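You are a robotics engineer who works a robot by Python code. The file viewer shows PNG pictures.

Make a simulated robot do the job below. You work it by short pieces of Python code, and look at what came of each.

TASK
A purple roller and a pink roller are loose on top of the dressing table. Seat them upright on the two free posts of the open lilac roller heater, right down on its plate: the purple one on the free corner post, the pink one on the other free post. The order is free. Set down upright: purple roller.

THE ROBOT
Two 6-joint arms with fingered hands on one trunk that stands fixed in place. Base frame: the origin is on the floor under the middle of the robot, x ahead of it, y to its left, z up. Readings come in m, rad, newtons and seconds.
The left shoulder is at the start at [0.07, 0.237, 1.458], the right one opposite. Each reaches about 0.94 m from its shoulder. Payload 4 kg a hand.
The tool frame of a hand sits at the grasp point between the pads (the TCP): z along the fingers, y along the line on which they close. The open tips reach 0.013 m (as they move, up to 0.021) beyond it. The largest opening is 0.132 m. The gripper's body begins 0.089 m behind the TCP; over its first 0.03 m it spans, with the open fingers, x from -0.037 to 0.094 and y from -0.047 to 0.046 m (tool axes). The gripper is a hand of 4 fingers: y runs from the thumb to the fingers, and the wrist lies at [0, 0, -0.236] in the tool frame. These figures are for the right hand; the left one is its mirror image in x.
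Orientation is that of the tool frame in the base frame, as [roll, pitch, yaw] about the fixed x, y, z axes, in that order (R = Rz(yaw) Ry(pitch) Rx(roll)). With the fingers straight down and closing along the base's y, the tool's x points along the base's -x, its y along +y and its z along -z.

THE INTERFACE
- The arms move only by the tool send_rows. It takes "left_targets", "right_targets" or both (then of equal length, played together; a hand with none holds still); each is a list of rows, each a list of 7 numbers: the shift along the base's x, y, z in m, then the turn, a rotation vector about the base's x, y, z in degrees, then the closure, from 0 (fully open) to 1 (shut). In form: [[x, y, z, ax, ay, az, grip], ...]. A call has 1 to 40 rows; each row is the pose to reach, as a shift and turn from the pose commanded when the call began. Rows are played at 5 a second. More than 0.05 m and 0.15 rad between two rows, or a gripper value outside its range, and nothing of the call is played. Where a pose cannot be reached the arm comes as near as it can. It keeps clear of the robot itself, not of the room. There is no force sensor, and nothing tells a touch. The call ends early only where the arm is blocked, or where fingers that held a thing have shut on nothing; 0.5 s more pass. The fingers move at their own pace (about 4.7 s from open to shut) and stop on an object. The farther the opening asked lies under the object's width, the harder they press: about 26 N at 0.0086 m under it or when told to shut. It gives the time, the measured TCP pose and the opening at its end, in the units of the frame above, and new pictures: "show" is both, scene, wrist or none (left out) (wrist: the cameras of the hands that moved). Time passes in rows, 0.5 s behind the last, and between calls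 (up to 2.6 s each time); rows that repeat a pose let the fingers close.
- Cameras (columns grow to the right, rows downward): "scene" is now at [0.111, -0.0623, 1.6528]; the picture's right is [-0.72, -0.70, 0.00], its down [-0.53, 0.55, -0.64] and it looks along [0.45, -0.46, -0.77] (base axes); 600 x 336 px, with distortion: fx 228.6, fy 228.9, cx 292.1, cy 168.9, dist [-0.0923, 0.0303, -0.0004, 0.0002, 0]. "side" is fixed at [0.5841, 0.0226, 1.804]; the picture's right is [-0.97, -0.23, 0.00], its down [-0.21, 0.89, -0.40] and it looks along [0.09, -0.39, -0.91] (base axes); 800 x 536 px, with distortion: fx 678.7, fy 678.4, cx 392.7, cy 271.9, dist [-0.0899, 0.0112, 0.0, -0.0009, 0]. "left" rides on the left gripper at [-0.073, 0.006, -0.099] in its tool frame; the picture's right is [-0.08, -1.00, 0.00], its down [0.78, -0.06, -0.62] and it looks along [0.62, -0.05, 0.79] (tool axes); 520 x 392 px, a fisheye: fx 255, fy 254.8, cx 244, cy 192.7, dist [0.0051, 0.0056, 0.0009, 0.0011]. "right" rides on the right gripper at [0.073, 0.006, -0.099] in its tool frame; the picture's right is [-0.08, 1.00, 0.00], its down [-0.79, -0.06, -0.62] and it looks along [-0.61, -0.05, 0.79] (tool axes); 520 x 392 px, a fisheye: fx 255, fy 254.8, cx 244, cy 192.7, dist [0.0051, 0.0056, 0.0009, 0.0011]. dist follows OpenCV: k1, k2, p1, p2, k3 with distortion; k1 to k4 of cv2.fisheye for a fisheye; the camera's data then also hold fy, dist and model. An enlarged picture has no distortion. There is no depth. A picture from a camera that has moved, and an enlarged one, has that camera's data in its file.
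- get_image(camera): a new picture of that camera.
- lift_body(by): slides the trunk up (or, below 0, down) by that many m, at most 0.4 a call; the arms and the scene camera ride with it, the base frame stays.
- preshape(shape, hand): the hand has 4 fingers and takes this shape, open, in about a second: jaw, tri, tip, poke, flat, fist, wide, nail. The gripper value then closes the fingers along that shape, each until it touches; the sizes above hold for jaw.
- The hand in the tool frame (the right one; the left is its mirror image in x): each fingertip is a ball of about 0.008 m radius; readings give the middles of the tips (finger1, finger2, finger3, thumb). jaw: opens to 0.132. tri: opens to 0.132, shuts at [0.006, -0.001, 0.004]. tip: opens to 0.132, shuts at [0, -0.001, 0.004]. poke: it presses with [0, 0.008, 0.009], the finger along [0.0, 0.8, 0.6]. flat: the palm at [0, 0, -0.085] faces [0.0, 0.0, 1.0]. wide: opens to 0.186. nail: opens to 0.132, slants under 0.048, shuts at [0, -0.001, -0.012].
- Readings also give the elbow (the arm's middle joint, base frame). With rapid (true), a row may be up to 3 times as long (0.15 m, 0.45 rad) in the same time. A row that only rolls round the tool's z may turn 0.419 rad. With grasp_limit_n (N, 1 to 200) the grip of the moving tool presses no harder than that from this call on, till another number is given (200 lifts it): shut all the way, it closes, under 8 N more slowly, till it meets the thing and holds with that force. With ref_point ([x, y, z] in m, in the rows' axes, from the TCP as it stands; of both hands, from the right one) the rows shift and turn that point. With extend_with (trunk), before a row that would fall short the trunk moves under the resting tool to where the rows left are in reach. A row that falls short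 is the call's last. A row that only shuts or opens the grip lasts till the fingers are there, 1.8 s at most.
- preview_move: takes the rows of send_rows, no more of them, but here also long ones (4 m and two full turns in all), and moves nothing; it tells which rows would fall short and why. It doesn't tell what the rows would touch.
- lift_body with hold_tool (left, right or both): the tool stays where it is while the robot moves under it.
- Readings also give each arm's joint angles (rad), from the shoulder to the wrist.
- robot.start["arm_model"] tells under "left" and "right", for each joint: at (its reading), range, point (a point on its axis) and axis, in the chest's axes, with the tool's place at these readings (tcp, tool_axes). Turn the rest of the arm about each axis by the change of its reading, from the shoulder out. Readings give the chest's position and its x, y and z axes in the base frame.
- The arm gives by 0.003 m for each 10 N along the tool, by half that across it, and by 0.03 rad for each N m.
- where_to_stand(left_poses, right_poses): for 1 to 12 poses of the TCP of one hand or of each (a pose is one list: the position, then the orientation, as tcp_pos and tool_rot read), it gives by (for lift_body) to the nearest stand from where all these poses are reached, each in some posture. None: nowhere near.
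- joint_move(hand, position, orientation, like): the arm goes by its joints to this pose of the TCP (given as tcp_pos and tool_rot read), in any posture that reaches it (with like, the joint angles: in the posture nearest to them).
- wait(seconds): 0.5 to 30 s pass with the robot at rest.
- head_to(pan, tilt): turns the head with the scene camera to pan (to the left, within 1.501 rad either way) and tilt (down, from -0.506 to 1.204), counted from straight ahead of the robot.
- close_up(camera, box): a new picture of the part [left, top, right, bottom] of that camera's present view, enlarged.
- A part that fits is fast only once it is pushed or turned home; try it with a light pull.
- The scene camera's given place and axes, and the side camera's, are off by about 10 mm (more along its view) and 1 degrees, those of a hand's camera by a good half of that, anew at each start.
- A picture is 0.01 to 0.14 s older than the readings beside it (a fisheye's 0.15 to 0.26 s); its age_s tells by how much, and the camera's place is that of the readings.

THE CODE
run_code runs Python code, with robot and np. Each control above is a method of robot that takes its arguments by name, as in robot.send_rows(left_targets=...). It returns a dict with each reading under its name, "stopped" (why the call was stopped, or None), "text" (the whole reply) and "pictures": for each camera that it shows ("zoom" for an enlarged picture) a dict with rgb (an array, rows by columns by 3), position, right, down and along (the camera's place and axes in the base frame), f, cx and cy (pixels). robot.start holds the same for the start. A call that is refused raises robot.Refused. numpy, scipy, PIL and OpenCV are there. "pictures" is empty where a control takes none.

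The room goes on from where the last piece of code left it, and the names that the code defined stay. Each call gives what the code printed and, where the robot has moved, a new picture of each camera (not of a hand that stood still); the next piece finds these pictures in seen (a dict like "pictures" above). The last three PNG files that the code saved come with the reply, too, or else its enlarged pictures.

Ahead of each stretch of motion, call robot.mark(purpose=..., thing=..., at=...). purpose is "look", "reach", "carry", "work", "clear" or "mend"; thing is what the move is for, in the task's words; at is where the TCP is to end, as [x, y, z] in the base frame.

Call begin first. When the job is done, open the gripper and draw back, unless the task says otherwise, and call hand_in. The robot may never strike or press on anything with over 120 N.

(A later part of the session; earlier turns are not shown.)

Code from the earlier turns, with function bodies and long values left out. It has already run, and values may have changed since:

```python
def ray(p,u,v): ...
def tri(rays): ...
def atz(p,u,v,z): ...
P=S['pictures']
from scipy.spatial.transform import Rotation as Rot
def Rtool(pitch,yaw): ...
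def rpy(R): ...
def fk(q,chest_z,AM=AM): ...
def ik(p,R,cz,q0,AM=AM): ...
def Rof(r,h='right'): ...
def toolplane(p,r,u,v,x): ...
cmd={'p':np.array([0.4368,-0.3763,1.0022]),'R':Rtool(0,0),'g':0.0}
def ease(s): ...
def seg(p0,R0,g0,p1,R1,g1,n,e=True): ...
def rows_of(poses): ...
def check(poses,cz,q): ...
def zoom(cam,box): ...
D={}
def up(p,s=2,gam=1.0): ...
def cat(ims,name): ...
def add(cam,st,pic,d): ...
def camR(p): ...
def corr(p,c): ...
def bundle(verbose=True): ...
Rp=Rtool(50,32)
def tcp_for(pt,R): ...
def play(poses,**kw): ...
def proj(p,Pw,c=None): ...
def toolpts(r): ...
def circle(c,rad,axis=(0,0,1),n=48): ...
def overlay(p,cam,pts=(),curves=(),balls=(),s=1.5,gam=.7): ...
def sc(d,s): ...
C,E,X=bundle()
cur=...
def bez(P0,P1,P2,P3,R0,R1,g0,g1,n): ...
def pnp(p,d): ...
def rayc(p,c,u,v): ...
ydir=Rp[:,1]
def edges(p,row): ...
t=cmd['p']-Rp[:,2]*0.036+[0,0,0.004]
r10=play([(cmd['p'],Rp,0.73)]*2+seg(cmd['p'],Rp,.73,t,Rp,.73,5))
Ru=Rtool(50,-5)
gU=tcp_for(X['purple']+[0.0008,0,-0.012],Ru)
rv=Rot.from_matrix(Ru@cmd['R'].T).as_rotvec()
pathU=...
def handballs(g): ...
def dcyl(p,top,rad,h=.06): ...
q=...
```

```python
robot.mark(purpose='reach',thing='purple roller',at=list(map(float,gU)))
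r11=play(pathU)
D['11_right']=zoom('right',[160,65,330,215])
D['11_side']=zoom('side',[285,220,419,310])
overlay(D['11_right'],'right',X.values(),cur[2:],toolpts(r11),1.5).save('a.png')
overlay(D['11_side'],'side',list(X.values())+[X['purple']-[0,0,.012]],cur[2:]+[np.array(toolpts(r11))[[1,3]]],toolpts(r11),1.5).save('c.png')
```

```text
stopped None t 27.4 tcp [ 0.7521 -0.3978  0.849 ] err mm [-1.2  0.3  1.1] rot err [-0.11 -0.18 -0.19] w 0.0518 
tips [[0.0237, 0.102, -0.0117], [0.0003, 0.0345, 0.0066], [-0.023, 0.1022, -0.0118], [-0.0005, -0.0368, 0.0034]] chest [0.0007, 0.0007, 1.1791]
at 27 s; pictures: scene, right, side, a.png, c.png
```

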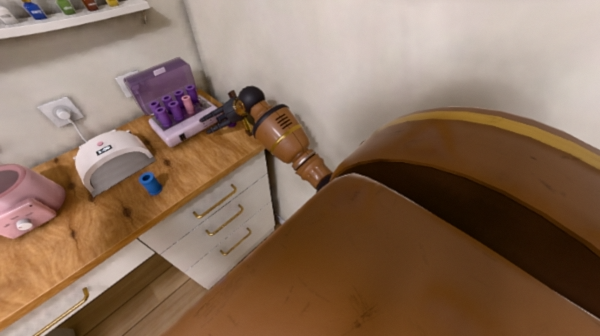

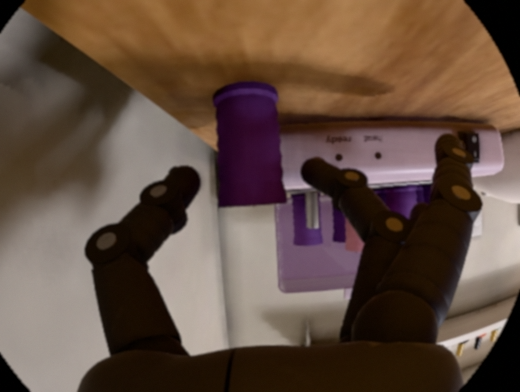

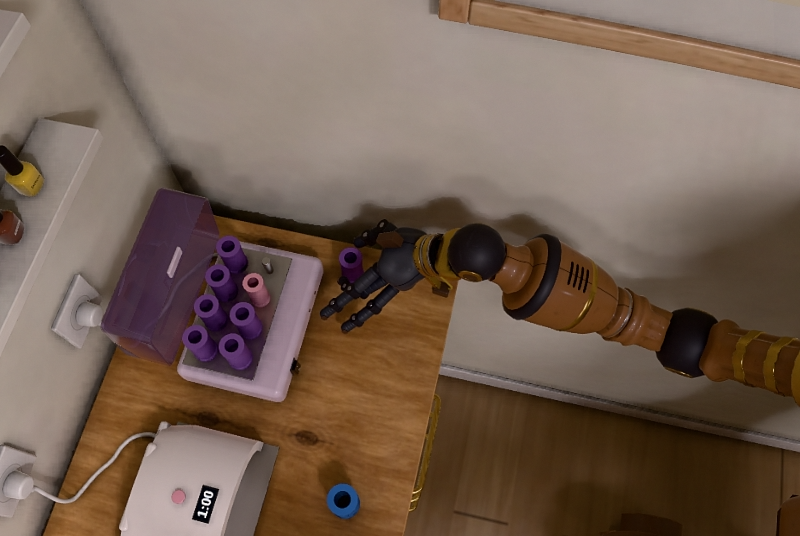

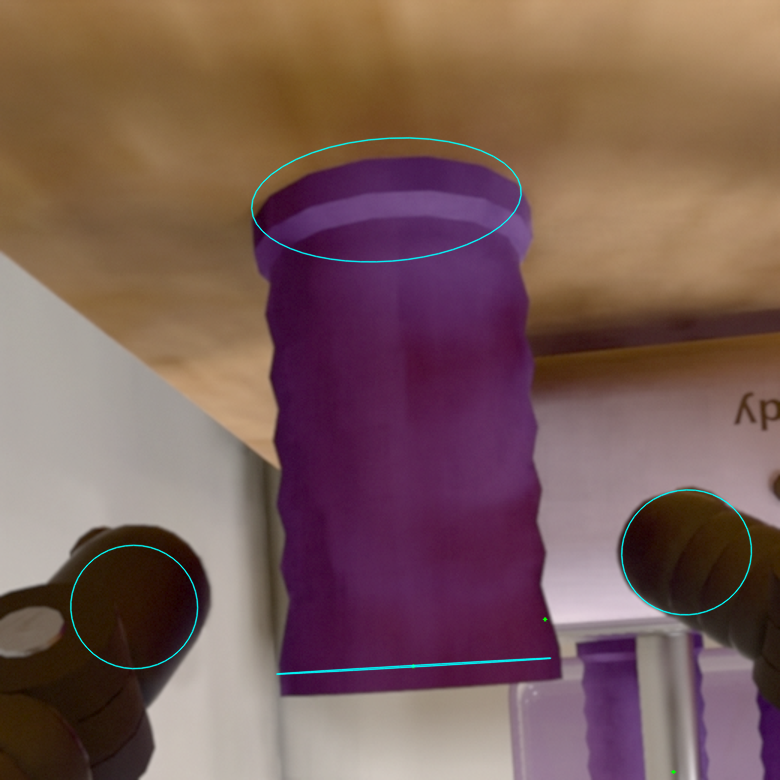

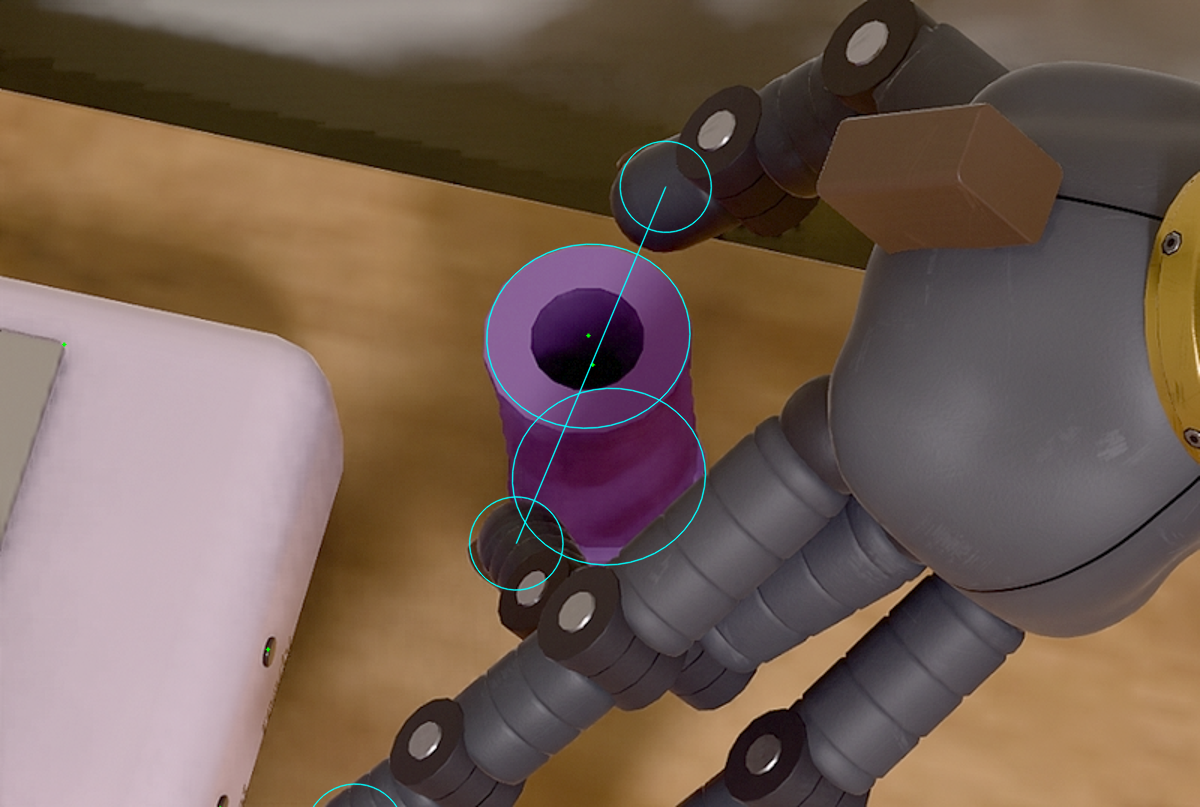

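```python
F11=dict(seen)
def flat(o,d): 
    d=np.array([d[0],d[1],0]);return np.array([o[0],o[1],0]),d/np.linalg.norm(d)
print('room corner',tri([flat(*rayc(F11['right'],C['right'],226,300)),flat(*rayc(F11['side'],C['side'],130,90)),flat(*rayc(P['scene'],C['scene'],203,70))]))
for uv in [(445,375),(600,408)]:
    o,d=rayc(P['side'],C['side'],*uv);print(o-d*o[2]/d[2])
robot.mark(purpose='reach',thing='purple roller',at=list(map(float,gU)))
r12=play([(cmd['p'],Ru,1.0)],grasp_limit_n=8)
D['12_right']=zoom('right',[160,65,330,215])
D['12_side']=zoom('side',[285,220,419,310])
cat([up(D['11_right'],1.3,.7),up(D['12_right'],1.3,.7)],'a.png')
overlay(D['12_side'],'side',list(X.values())+[X['purple']-[0,0,.012]],cur[2:],(),1.3).save('c.png')
```

```text
room corner (array([ 1.0932, -0.4967,  0.    ]), [np.float64(0.0011), np.float64(0.0005), np.float64(0.0016)])
[ 0.5688 -0.4917  0.    ]
[ 0.142  -0.4957  0.    ]
stopped None t 29.1 tcp [ 0.7525 -0.3978  0.8487] err mm [-0.8  0.3  0.8] rot err [-0.03 -0.07 -0.04] w 0.0271 
tips [[0.0238, 0.0941, -0.0046], [0.0006, 0.0198, 0.0053], [-0.0229, 0.0935, -0.0054], [-0.0003, -0.0248, 0.0023]] chest [0.0008, 0.0007, 1.1791]
at 29 s; pictures: scene, right, side, a.png, c.png
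```

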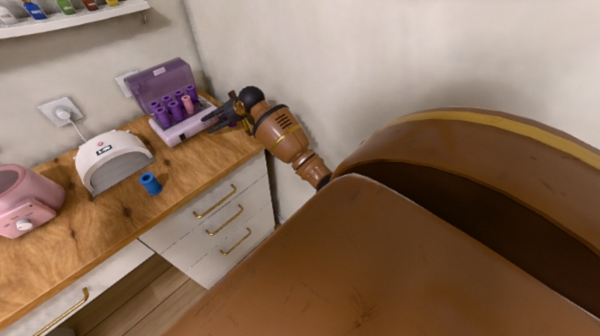

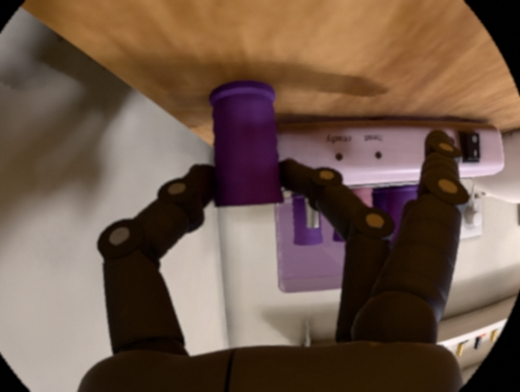

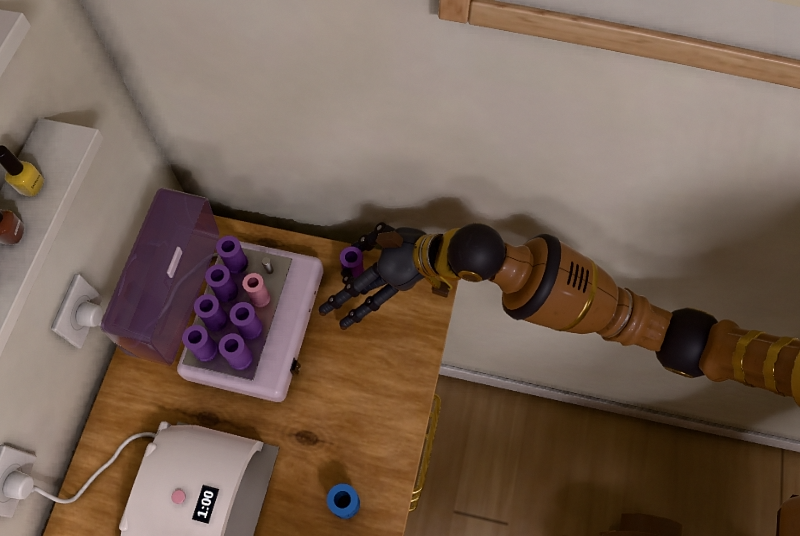

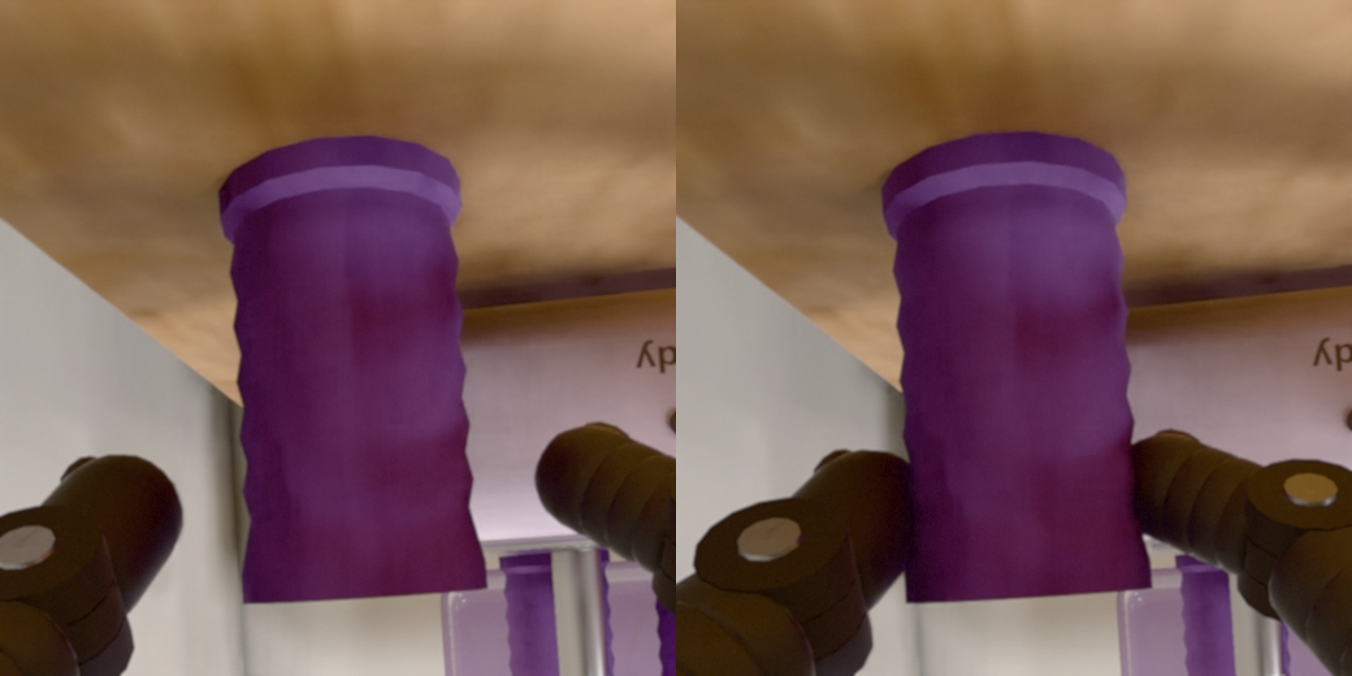

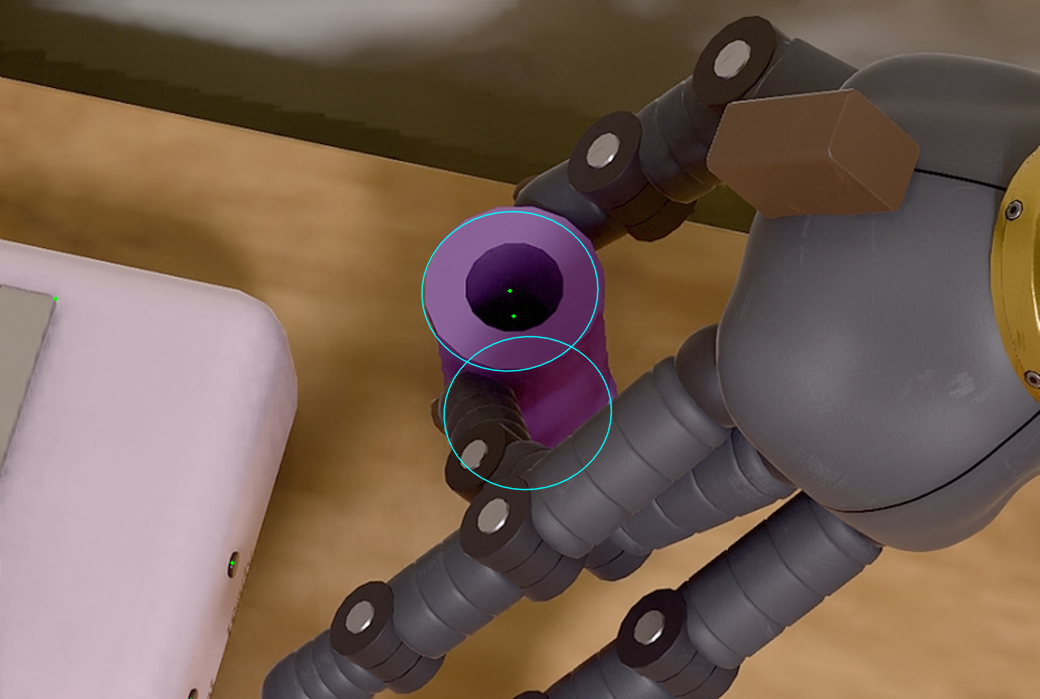

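```python
o,d=rayc(D['12_side'],C['side'],*sc({0:(514.5,287)},1.3)[0]);ptop=o+d*(X['purple'][2]-o[2])/d[2]
rel=Ru.T@(ptop-cmd['p']);print(ptop,rel)
Ra=Rtool(50,26);hdir=np.array([np.cos(np.radians(26)),np.sin(np.radians(26)),0]);ydir=Ra[:,1]
hA=X['postA']+[0,0,0.06+0.007]-Ra@rel-0.0006*ydir
pathA=bez(cmd['p'],cmd['p']+[0,0.003,.11],hA+[-.08,-.015,.016],hA,Ru,Ra,1,1,16)
q=np.array(r12['right_joint angles']);worst=0;cl=1
for p,R,g in pathA:
    q,e=ik(p,R,1.179,q);pts=fk(q,1.179)[2]
    fa=pts[5]+(pts[4]-pts[5])/np.linalg.norm(pts[4]-pts[5])*.085
    worst=min(worst,fa[1]-.062,pts[5][1]-.04);print((p+R@rel-[0,0,.06]).round(3),round(fa[1]-.062,3),round(pts[5][1]-.04,3))
assert worst>-0.48
robot.mark(purpose='carry',thing='purple roller',at=list(map(float,hA-[0,0,0.042])))
r13=play(pathA)
D['13_right']=zoom('right',[185,20,385,220])
D['13_right2']=zoom('right',[160,65,330,215])
D['13_side']=zoom('side',[185,208,335,308])
overlay(D['13_right'],'right',X.values(),(),(),2).save('a.png')
cat([up(D['12_right'],1,.7),up(D['13_right2'],1,.7)],'b.png')
overlay(D['13_side'],'side',list(X.values()),[circle(X['postA']+[0,0,.007],.0177),circle(X['postA']+[0,0,.067],.0177)],(),1.5).save('c.png')
```

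```text
[ 0.755  -0.4003  0.857 ] [-0.0082 -0.002  -0.0044]
[ 0.755 -0.4    0.801] -0.443 -0.423
[ 0.755 -0.4    0.811] -0.446 -0.426
[ 0.756 -0.399  0.825] -0.451 -0.43
[ 0.758 -0.397  0.841] -0.455 -0.435
[ 0.761 -0.394  0.857] -0.46 -0.439
[ 0.767 -0.391  0.872] -0.464 -0.444
[ 0.774 -0.386  0.883] -0.468 -0.449
[ 0.784 -0.381  0.892] -0.47 -0.453
[ 0.796 -0.376  0.897] -0.472 -0.456
[ 0.809 -0.371  0.899] -0.473 -0.46
[ 0.824 -0.366  0.899] -0.473 -0.463
[ 0.838 -0.362  0.898] -0.474 -0.466
[ 0.852 -0.358  0.896] -0.474 -0.468
[ 0.863 -0.356  0.894] -0.474 -0.47
[ 0.87  -0.354  0.892] -0.475 -0.471
[ 0.873 -0.353  0.892] -0.475 -0.472
stopped None t 32.7 tcp [ 0.8706 -0.3532  0.9442] err mm [ 0.3 -0.7  1.7] rot err [ 0.09 -0.04 -0.17] w 0.0266 
tips [[0.0232, 0.0766, 0.0033], [0.0006, 0.0198, 0.0053], [-0.0227, 0.0793, 0.0026], [0.0, -0.0241, 0.0031]] chest [0.0009, 0.0007, 1.1791]
at 33 s; pictures: scene, right, side, a.png, b.png, c.png
```

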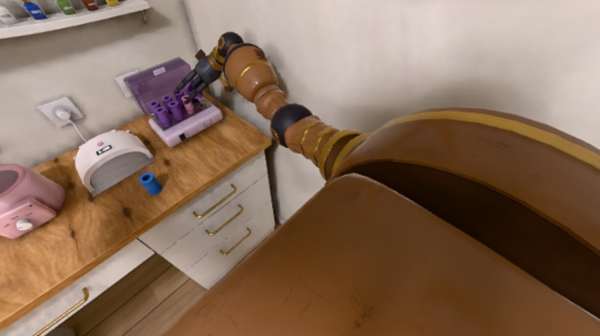

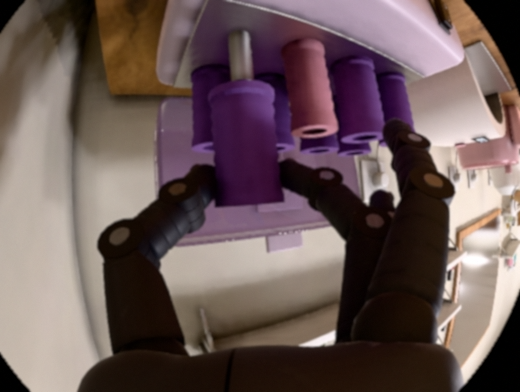

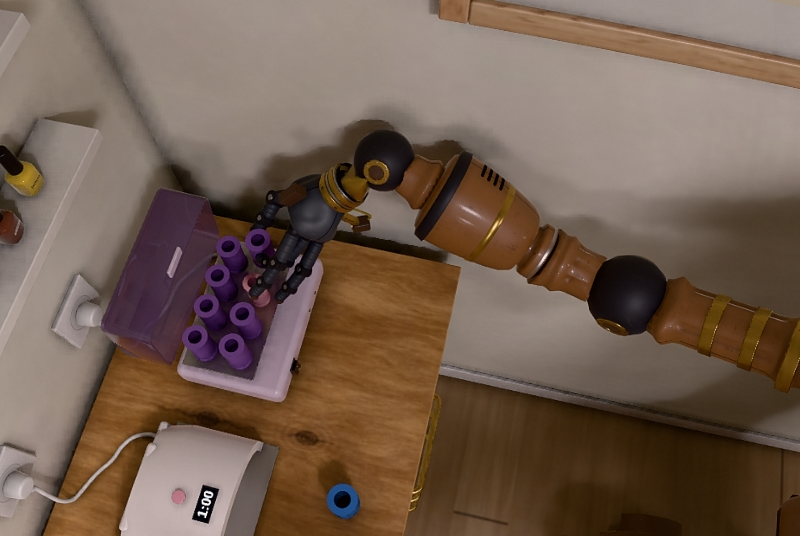

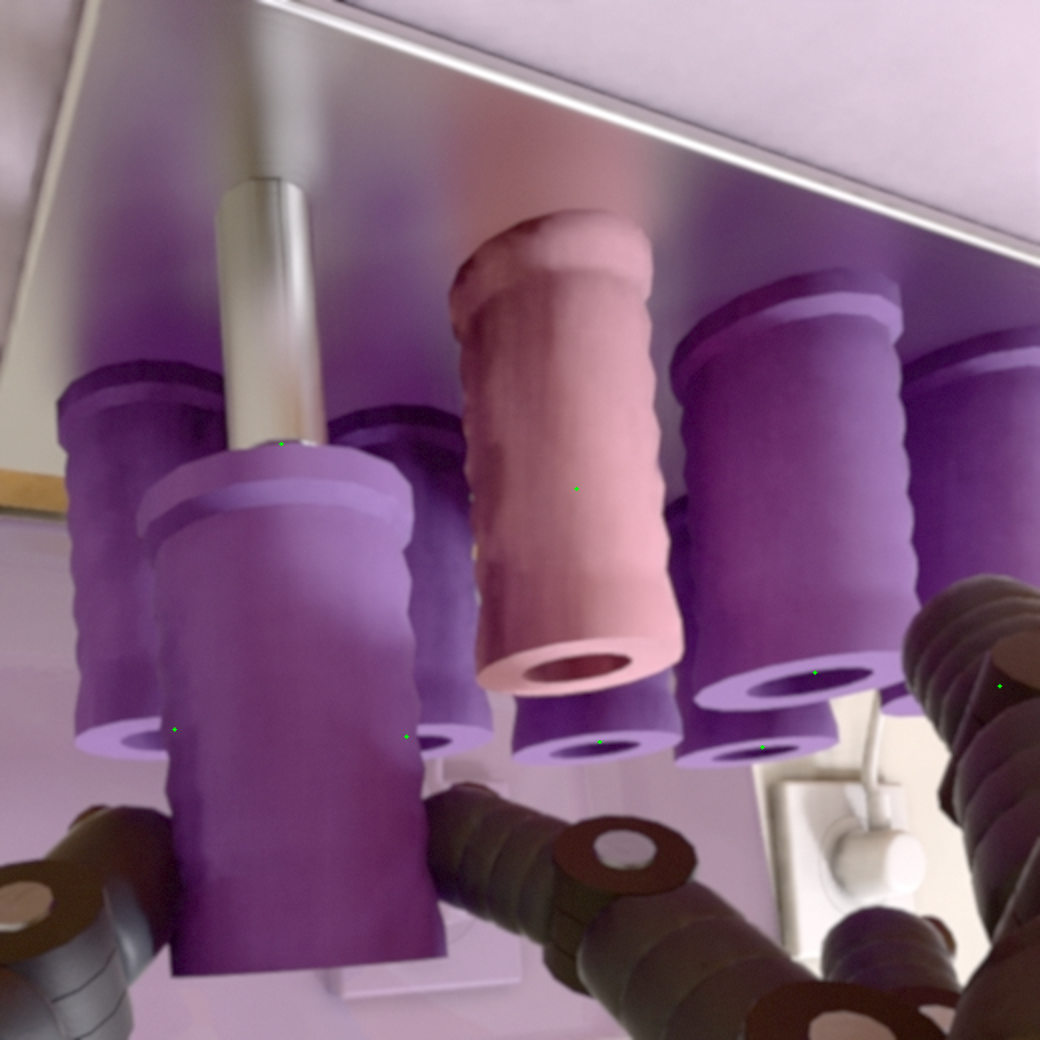

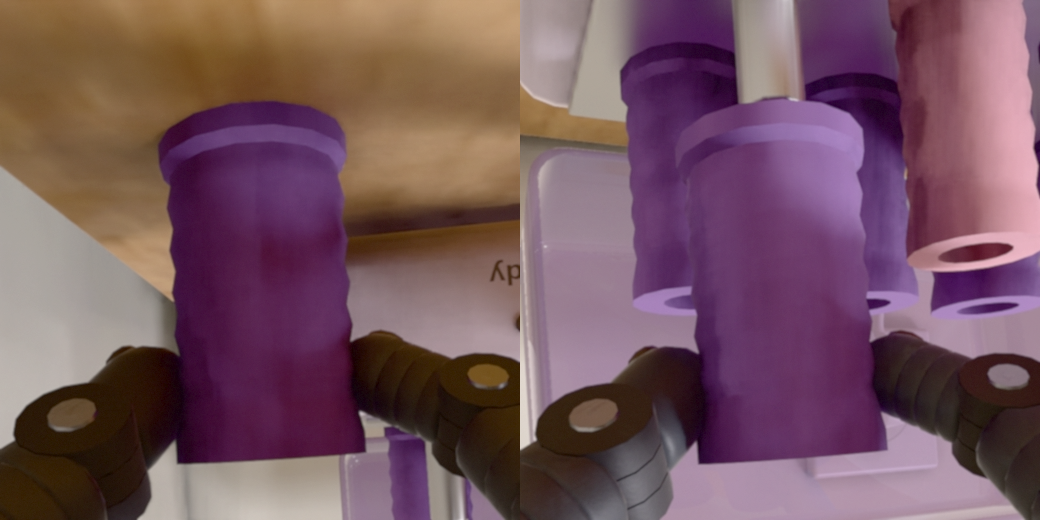

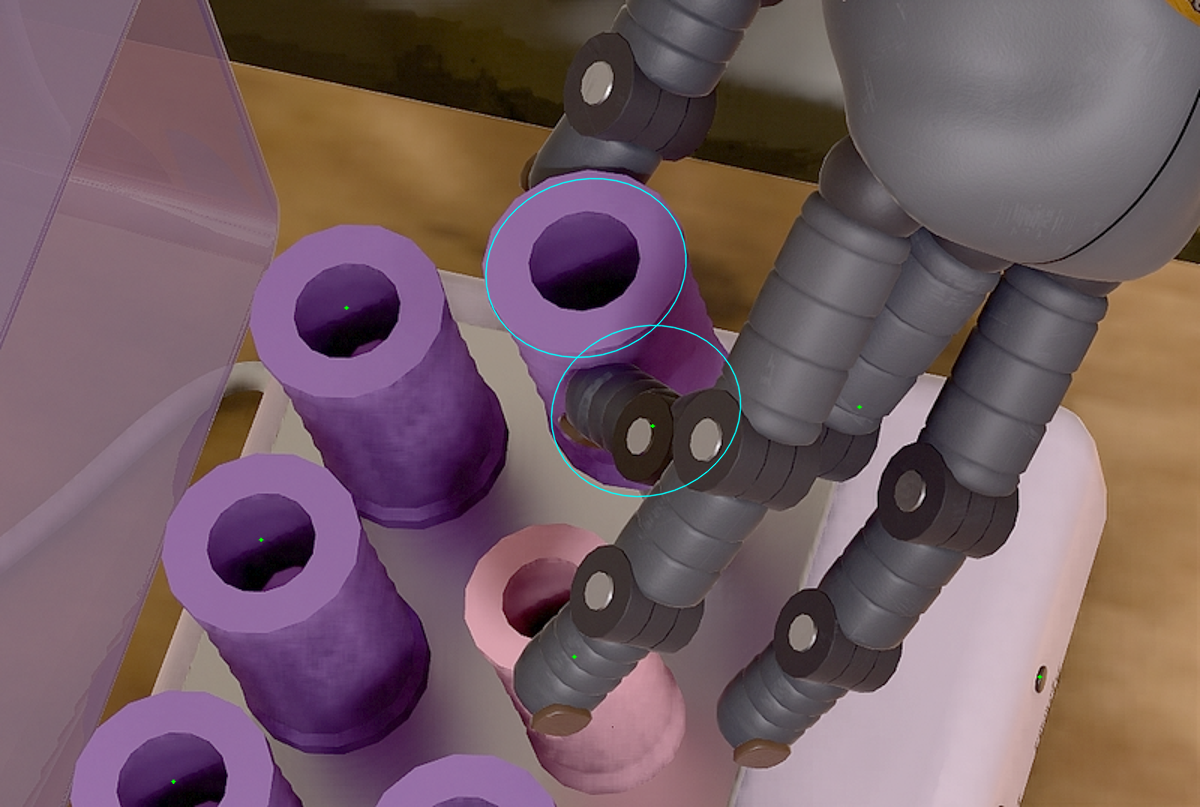

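```python
c13=pnp(D['13_right'],sc(dict(f3=(810,682),b3=(595,748),b4=(757,752),b1=(168,738),b2=(404,743),postA=(279,464)),2))
top,e=tri([rayc(D['13_right'],c13,*sc({0:(309,966)},2)[0]),rayc(D['13_side'],C['side'],*sc({0:(584,261)},1.5)[0])])
print(top,e,(top-X['postA'])@hdir,(top-X['postA'])@ydir)
dz=top[2]-0.910+0.0003
assert 0.040<dz<0.045 and abs((top-X['postA'])@hdir)<0.0015
p1=cmd['p']+0.0008*ydir
poses=[(p1+[0,0,-dz*s],Ra,1) for s in (0.04,0.11,0.2,0.32,0.47,0.63,0.78,0.9,0.97,1.0)]
r14=play(poses)
D['14_right']=zoom('right',[185,20,385,220])
D['14_side']=zoom('side',[185,228,335,328])
up(D['14_right'],2,.7).save('a.png')
overlay(D['14_side'],'side',list(X.values()),[circle([*X['postA'][:2],.91],.0177)],(),1.5).save('c.png')
```

```text
pnp [-0.0035 -0.0021 -0.0074 -0.0073  0.0016  0.0023] [-0.6  0.7  0.2 -0.   0.1 -0.2  2.3  0.9 -0.8  0.9 -0.8 -1.7 -0.  -1.1
 -0.3 -1.4  0.5  0.3]
[ 0.873  -0.3534  0.9519] [np.float64(0.0004), np.float64(0.0004)] 7.237465042742604e-05 -0.0005505613344659418
stopped None t 35.0 tcp [ 0.8702 -0.3517  0.9014] err mm [0.3 0.1 1.1] rot err [ 0.12 -0.03 -0.13] w 0.0266 
tips [[0.0232, 0.0766, 0.0033], [-0.0003, 0.0193, 0.005], [-0.0227, 0.0793, 0.0026], [0.0, -0.0241, 0.0031]] chest [0.0008, 0.0007, 1.1791]
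at 35 s; pictures: scene, right, side, a.png, c.png
```

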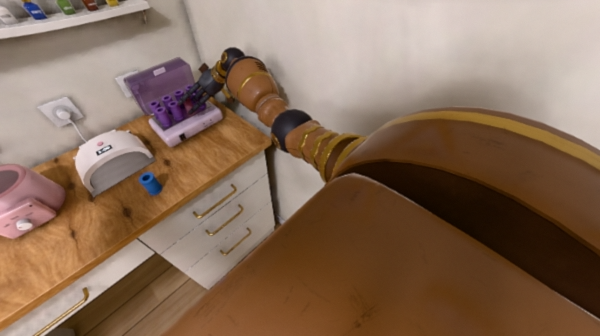

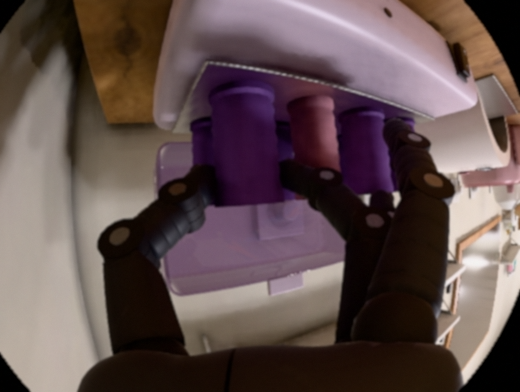

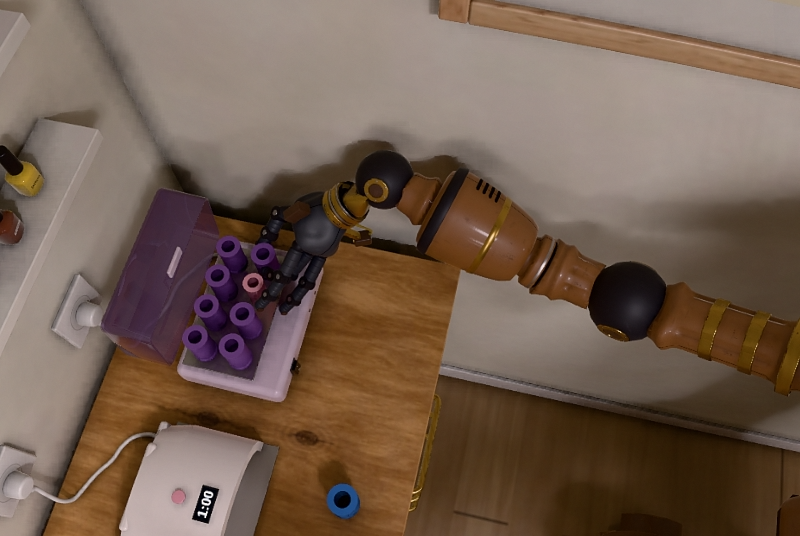

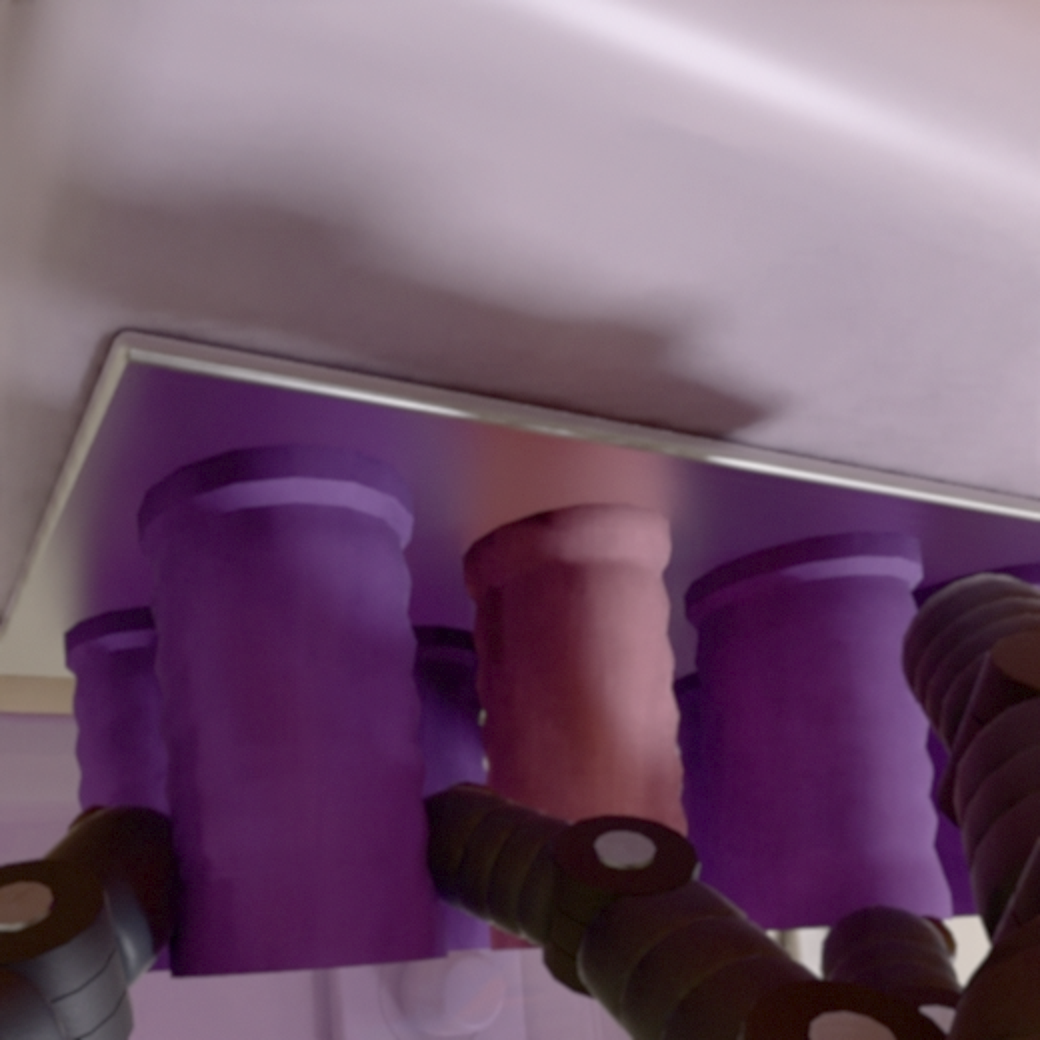

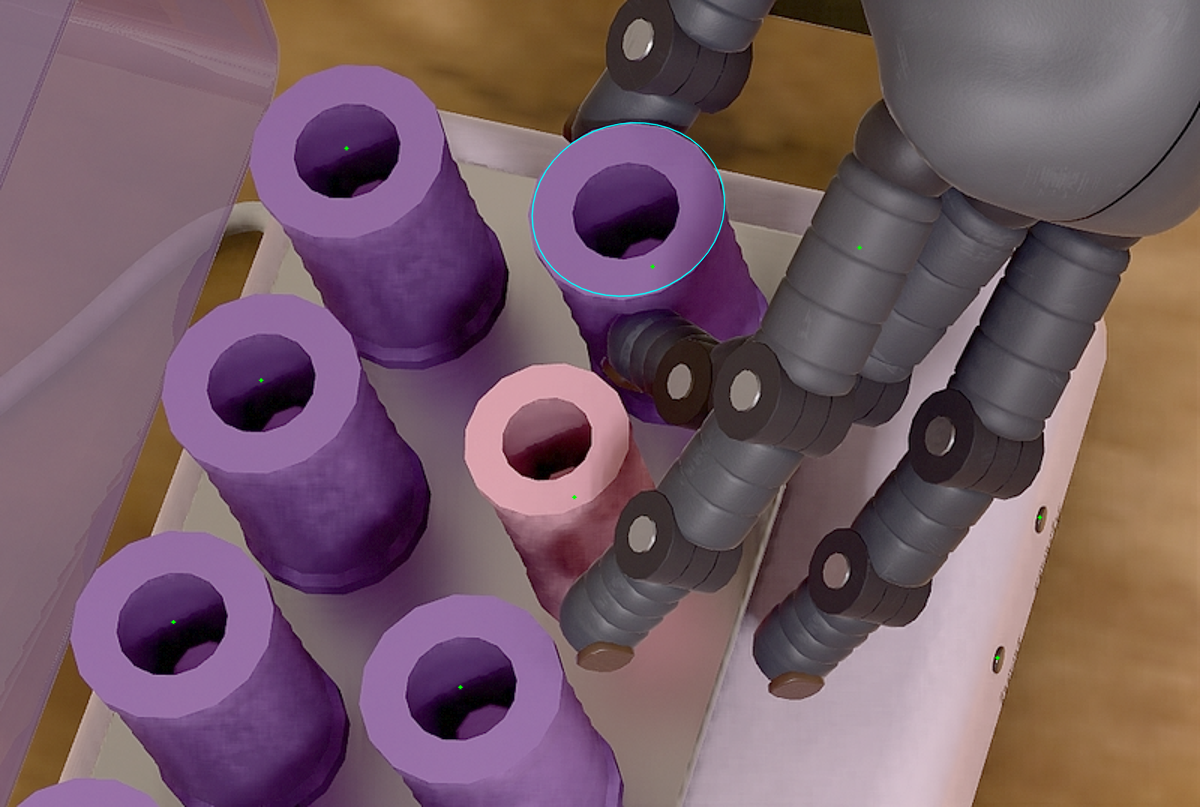

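```python
p0=cmd['p']-0.001*ydir
p1=p0-Ra[:,2]*0.034+[0,0,0.005];R1=Rtool(50,21)
pe=np.array([0.70,-0.315,0.99]);Re=Rtool(50,3)
poses=[(p0,Ra,.715)]*2+seg(p0,Ra,.715,p1,R1,.715,4,e=False)
n=10;rv=Rot.from_matrix(Re@R1.T).as_rotvec();c1=p1+[-.05,0,.055]
for i in range(1,n+1):
    s=i/n;t=0.5*(ease(s)+1-(1-s)**2)
    poses.append(((1-t)**2*p1+2*t*(1-t)*c1+t*t*pe,Rot.from_rotvec(rv*t).as_matrix()@R1,.715*(1-max(0,(i-2)/(n-2)))))
q=np.array(r14['right_joint angles']);worst=0
for p,R,g in poses:
    q,e=ik(p,R,1.179,q);pts=fk(q,1.179)[2]
    fa=pts[5]+(pts[4]-pts[5])/np.linalg.norm(pts[4]-pts[5])*.085
    worst=min(worst,fa[1]-.062,pts[5][1]-.04,pts[3][1]-.05)
print(worst);assert worst>-0.48
robot.mark(purpose='clear',thing='purple roller',at=list(map(float,pe)))
r15=play(poses)
D['15_right']=zoom('right',[165,45,335,165])
D['15_side']=zoom('side',[165,228,345,378])
up(D['15_right'],2,.7).save('a.png')
ref=[circle([*X[k][:2],z],rr) for k,rr in(('postA',.0177),('postB',.0147)) for z in (.91,.85)]
overlay(D['15_side'],'side',[X[k] for k in('b1','b2','b3','b4','f3','f4','pc1','pc2')],ref,(),1.5).save('c.png')
```

```text
-0.47517331498478954
stopped None t 39.5 tcp [ 0.7004 -0.3154  0.9905] err mm [ 0.4 -0.4  0.5] rot err [-0.13 -0.08 -0.03] w 0.1317 
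tips [[0.0225, 0.102, -0.0118], [-0.0011, 0.075, 0.006], [-0.0226, 0.0978, -0.0087], [-0.0002, -0.0738, 0.0044]] chest [0.0009, 0.0008, 1.1791]
at 40 s; pictures: scene, right, side, a.png, c.png
```

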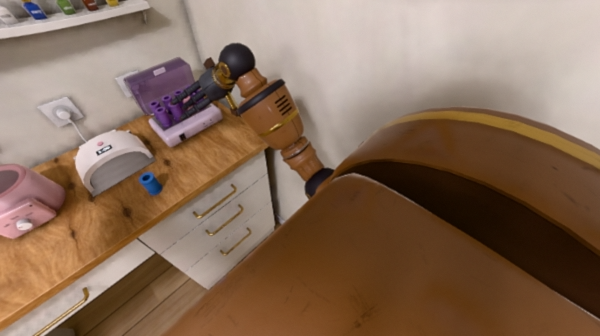

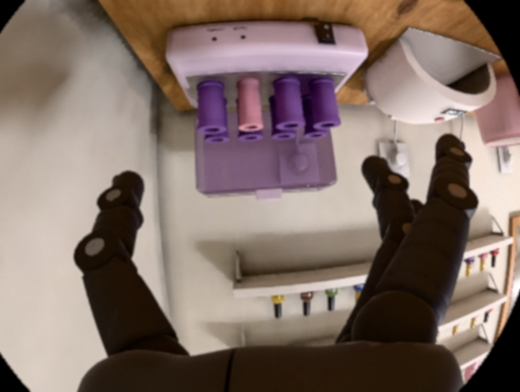

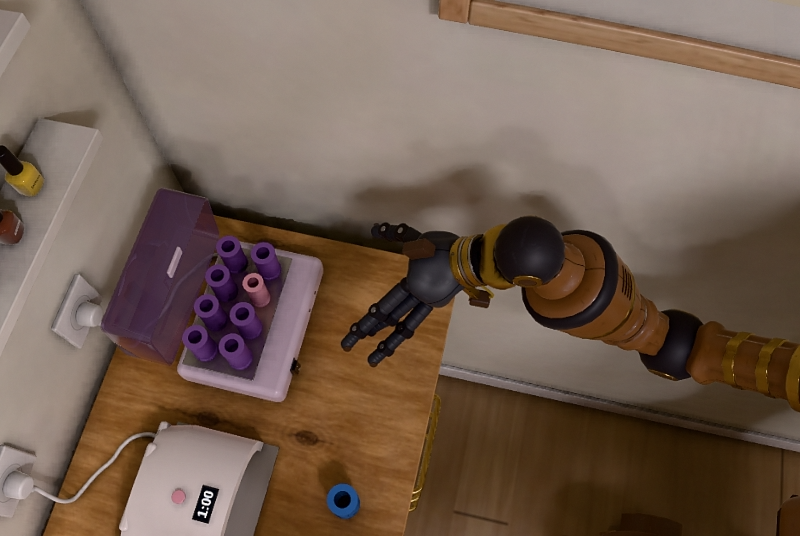

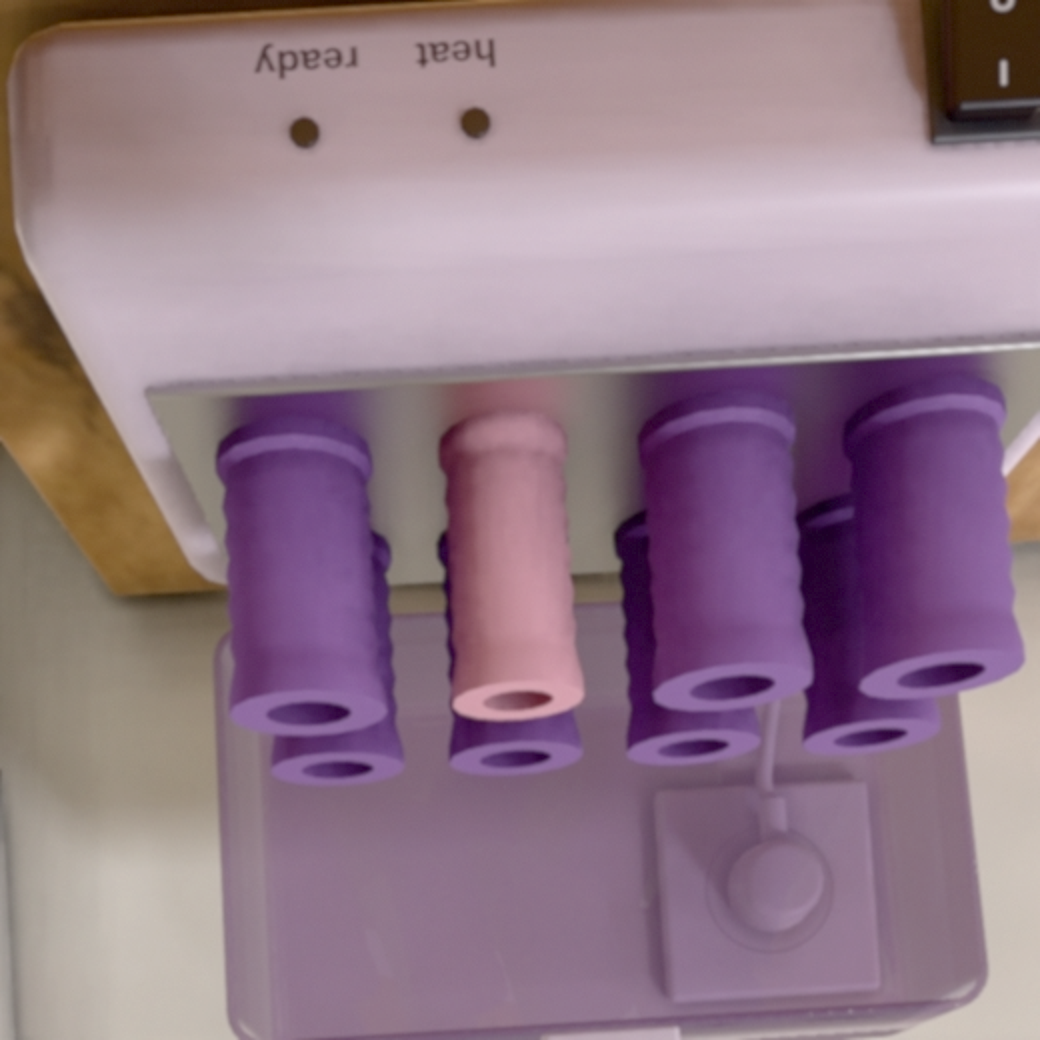

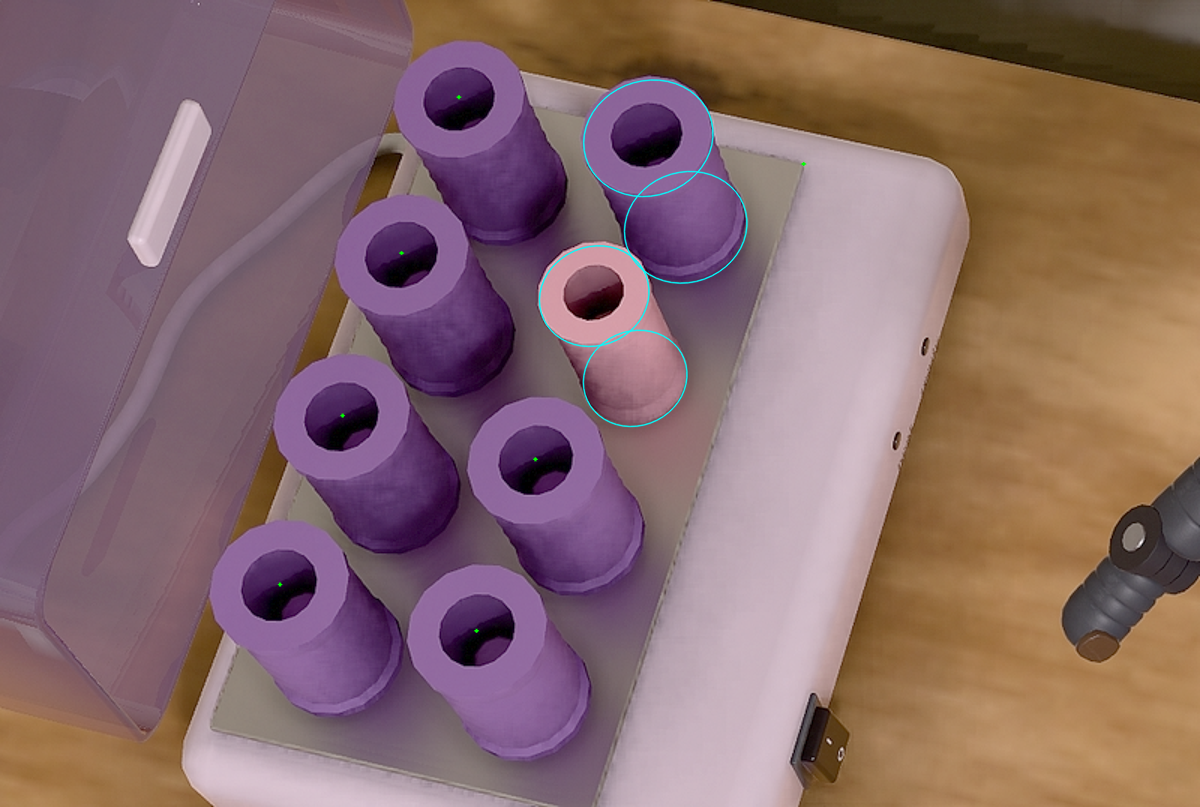

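Request:
hand_in()

```text
Handed in.
```

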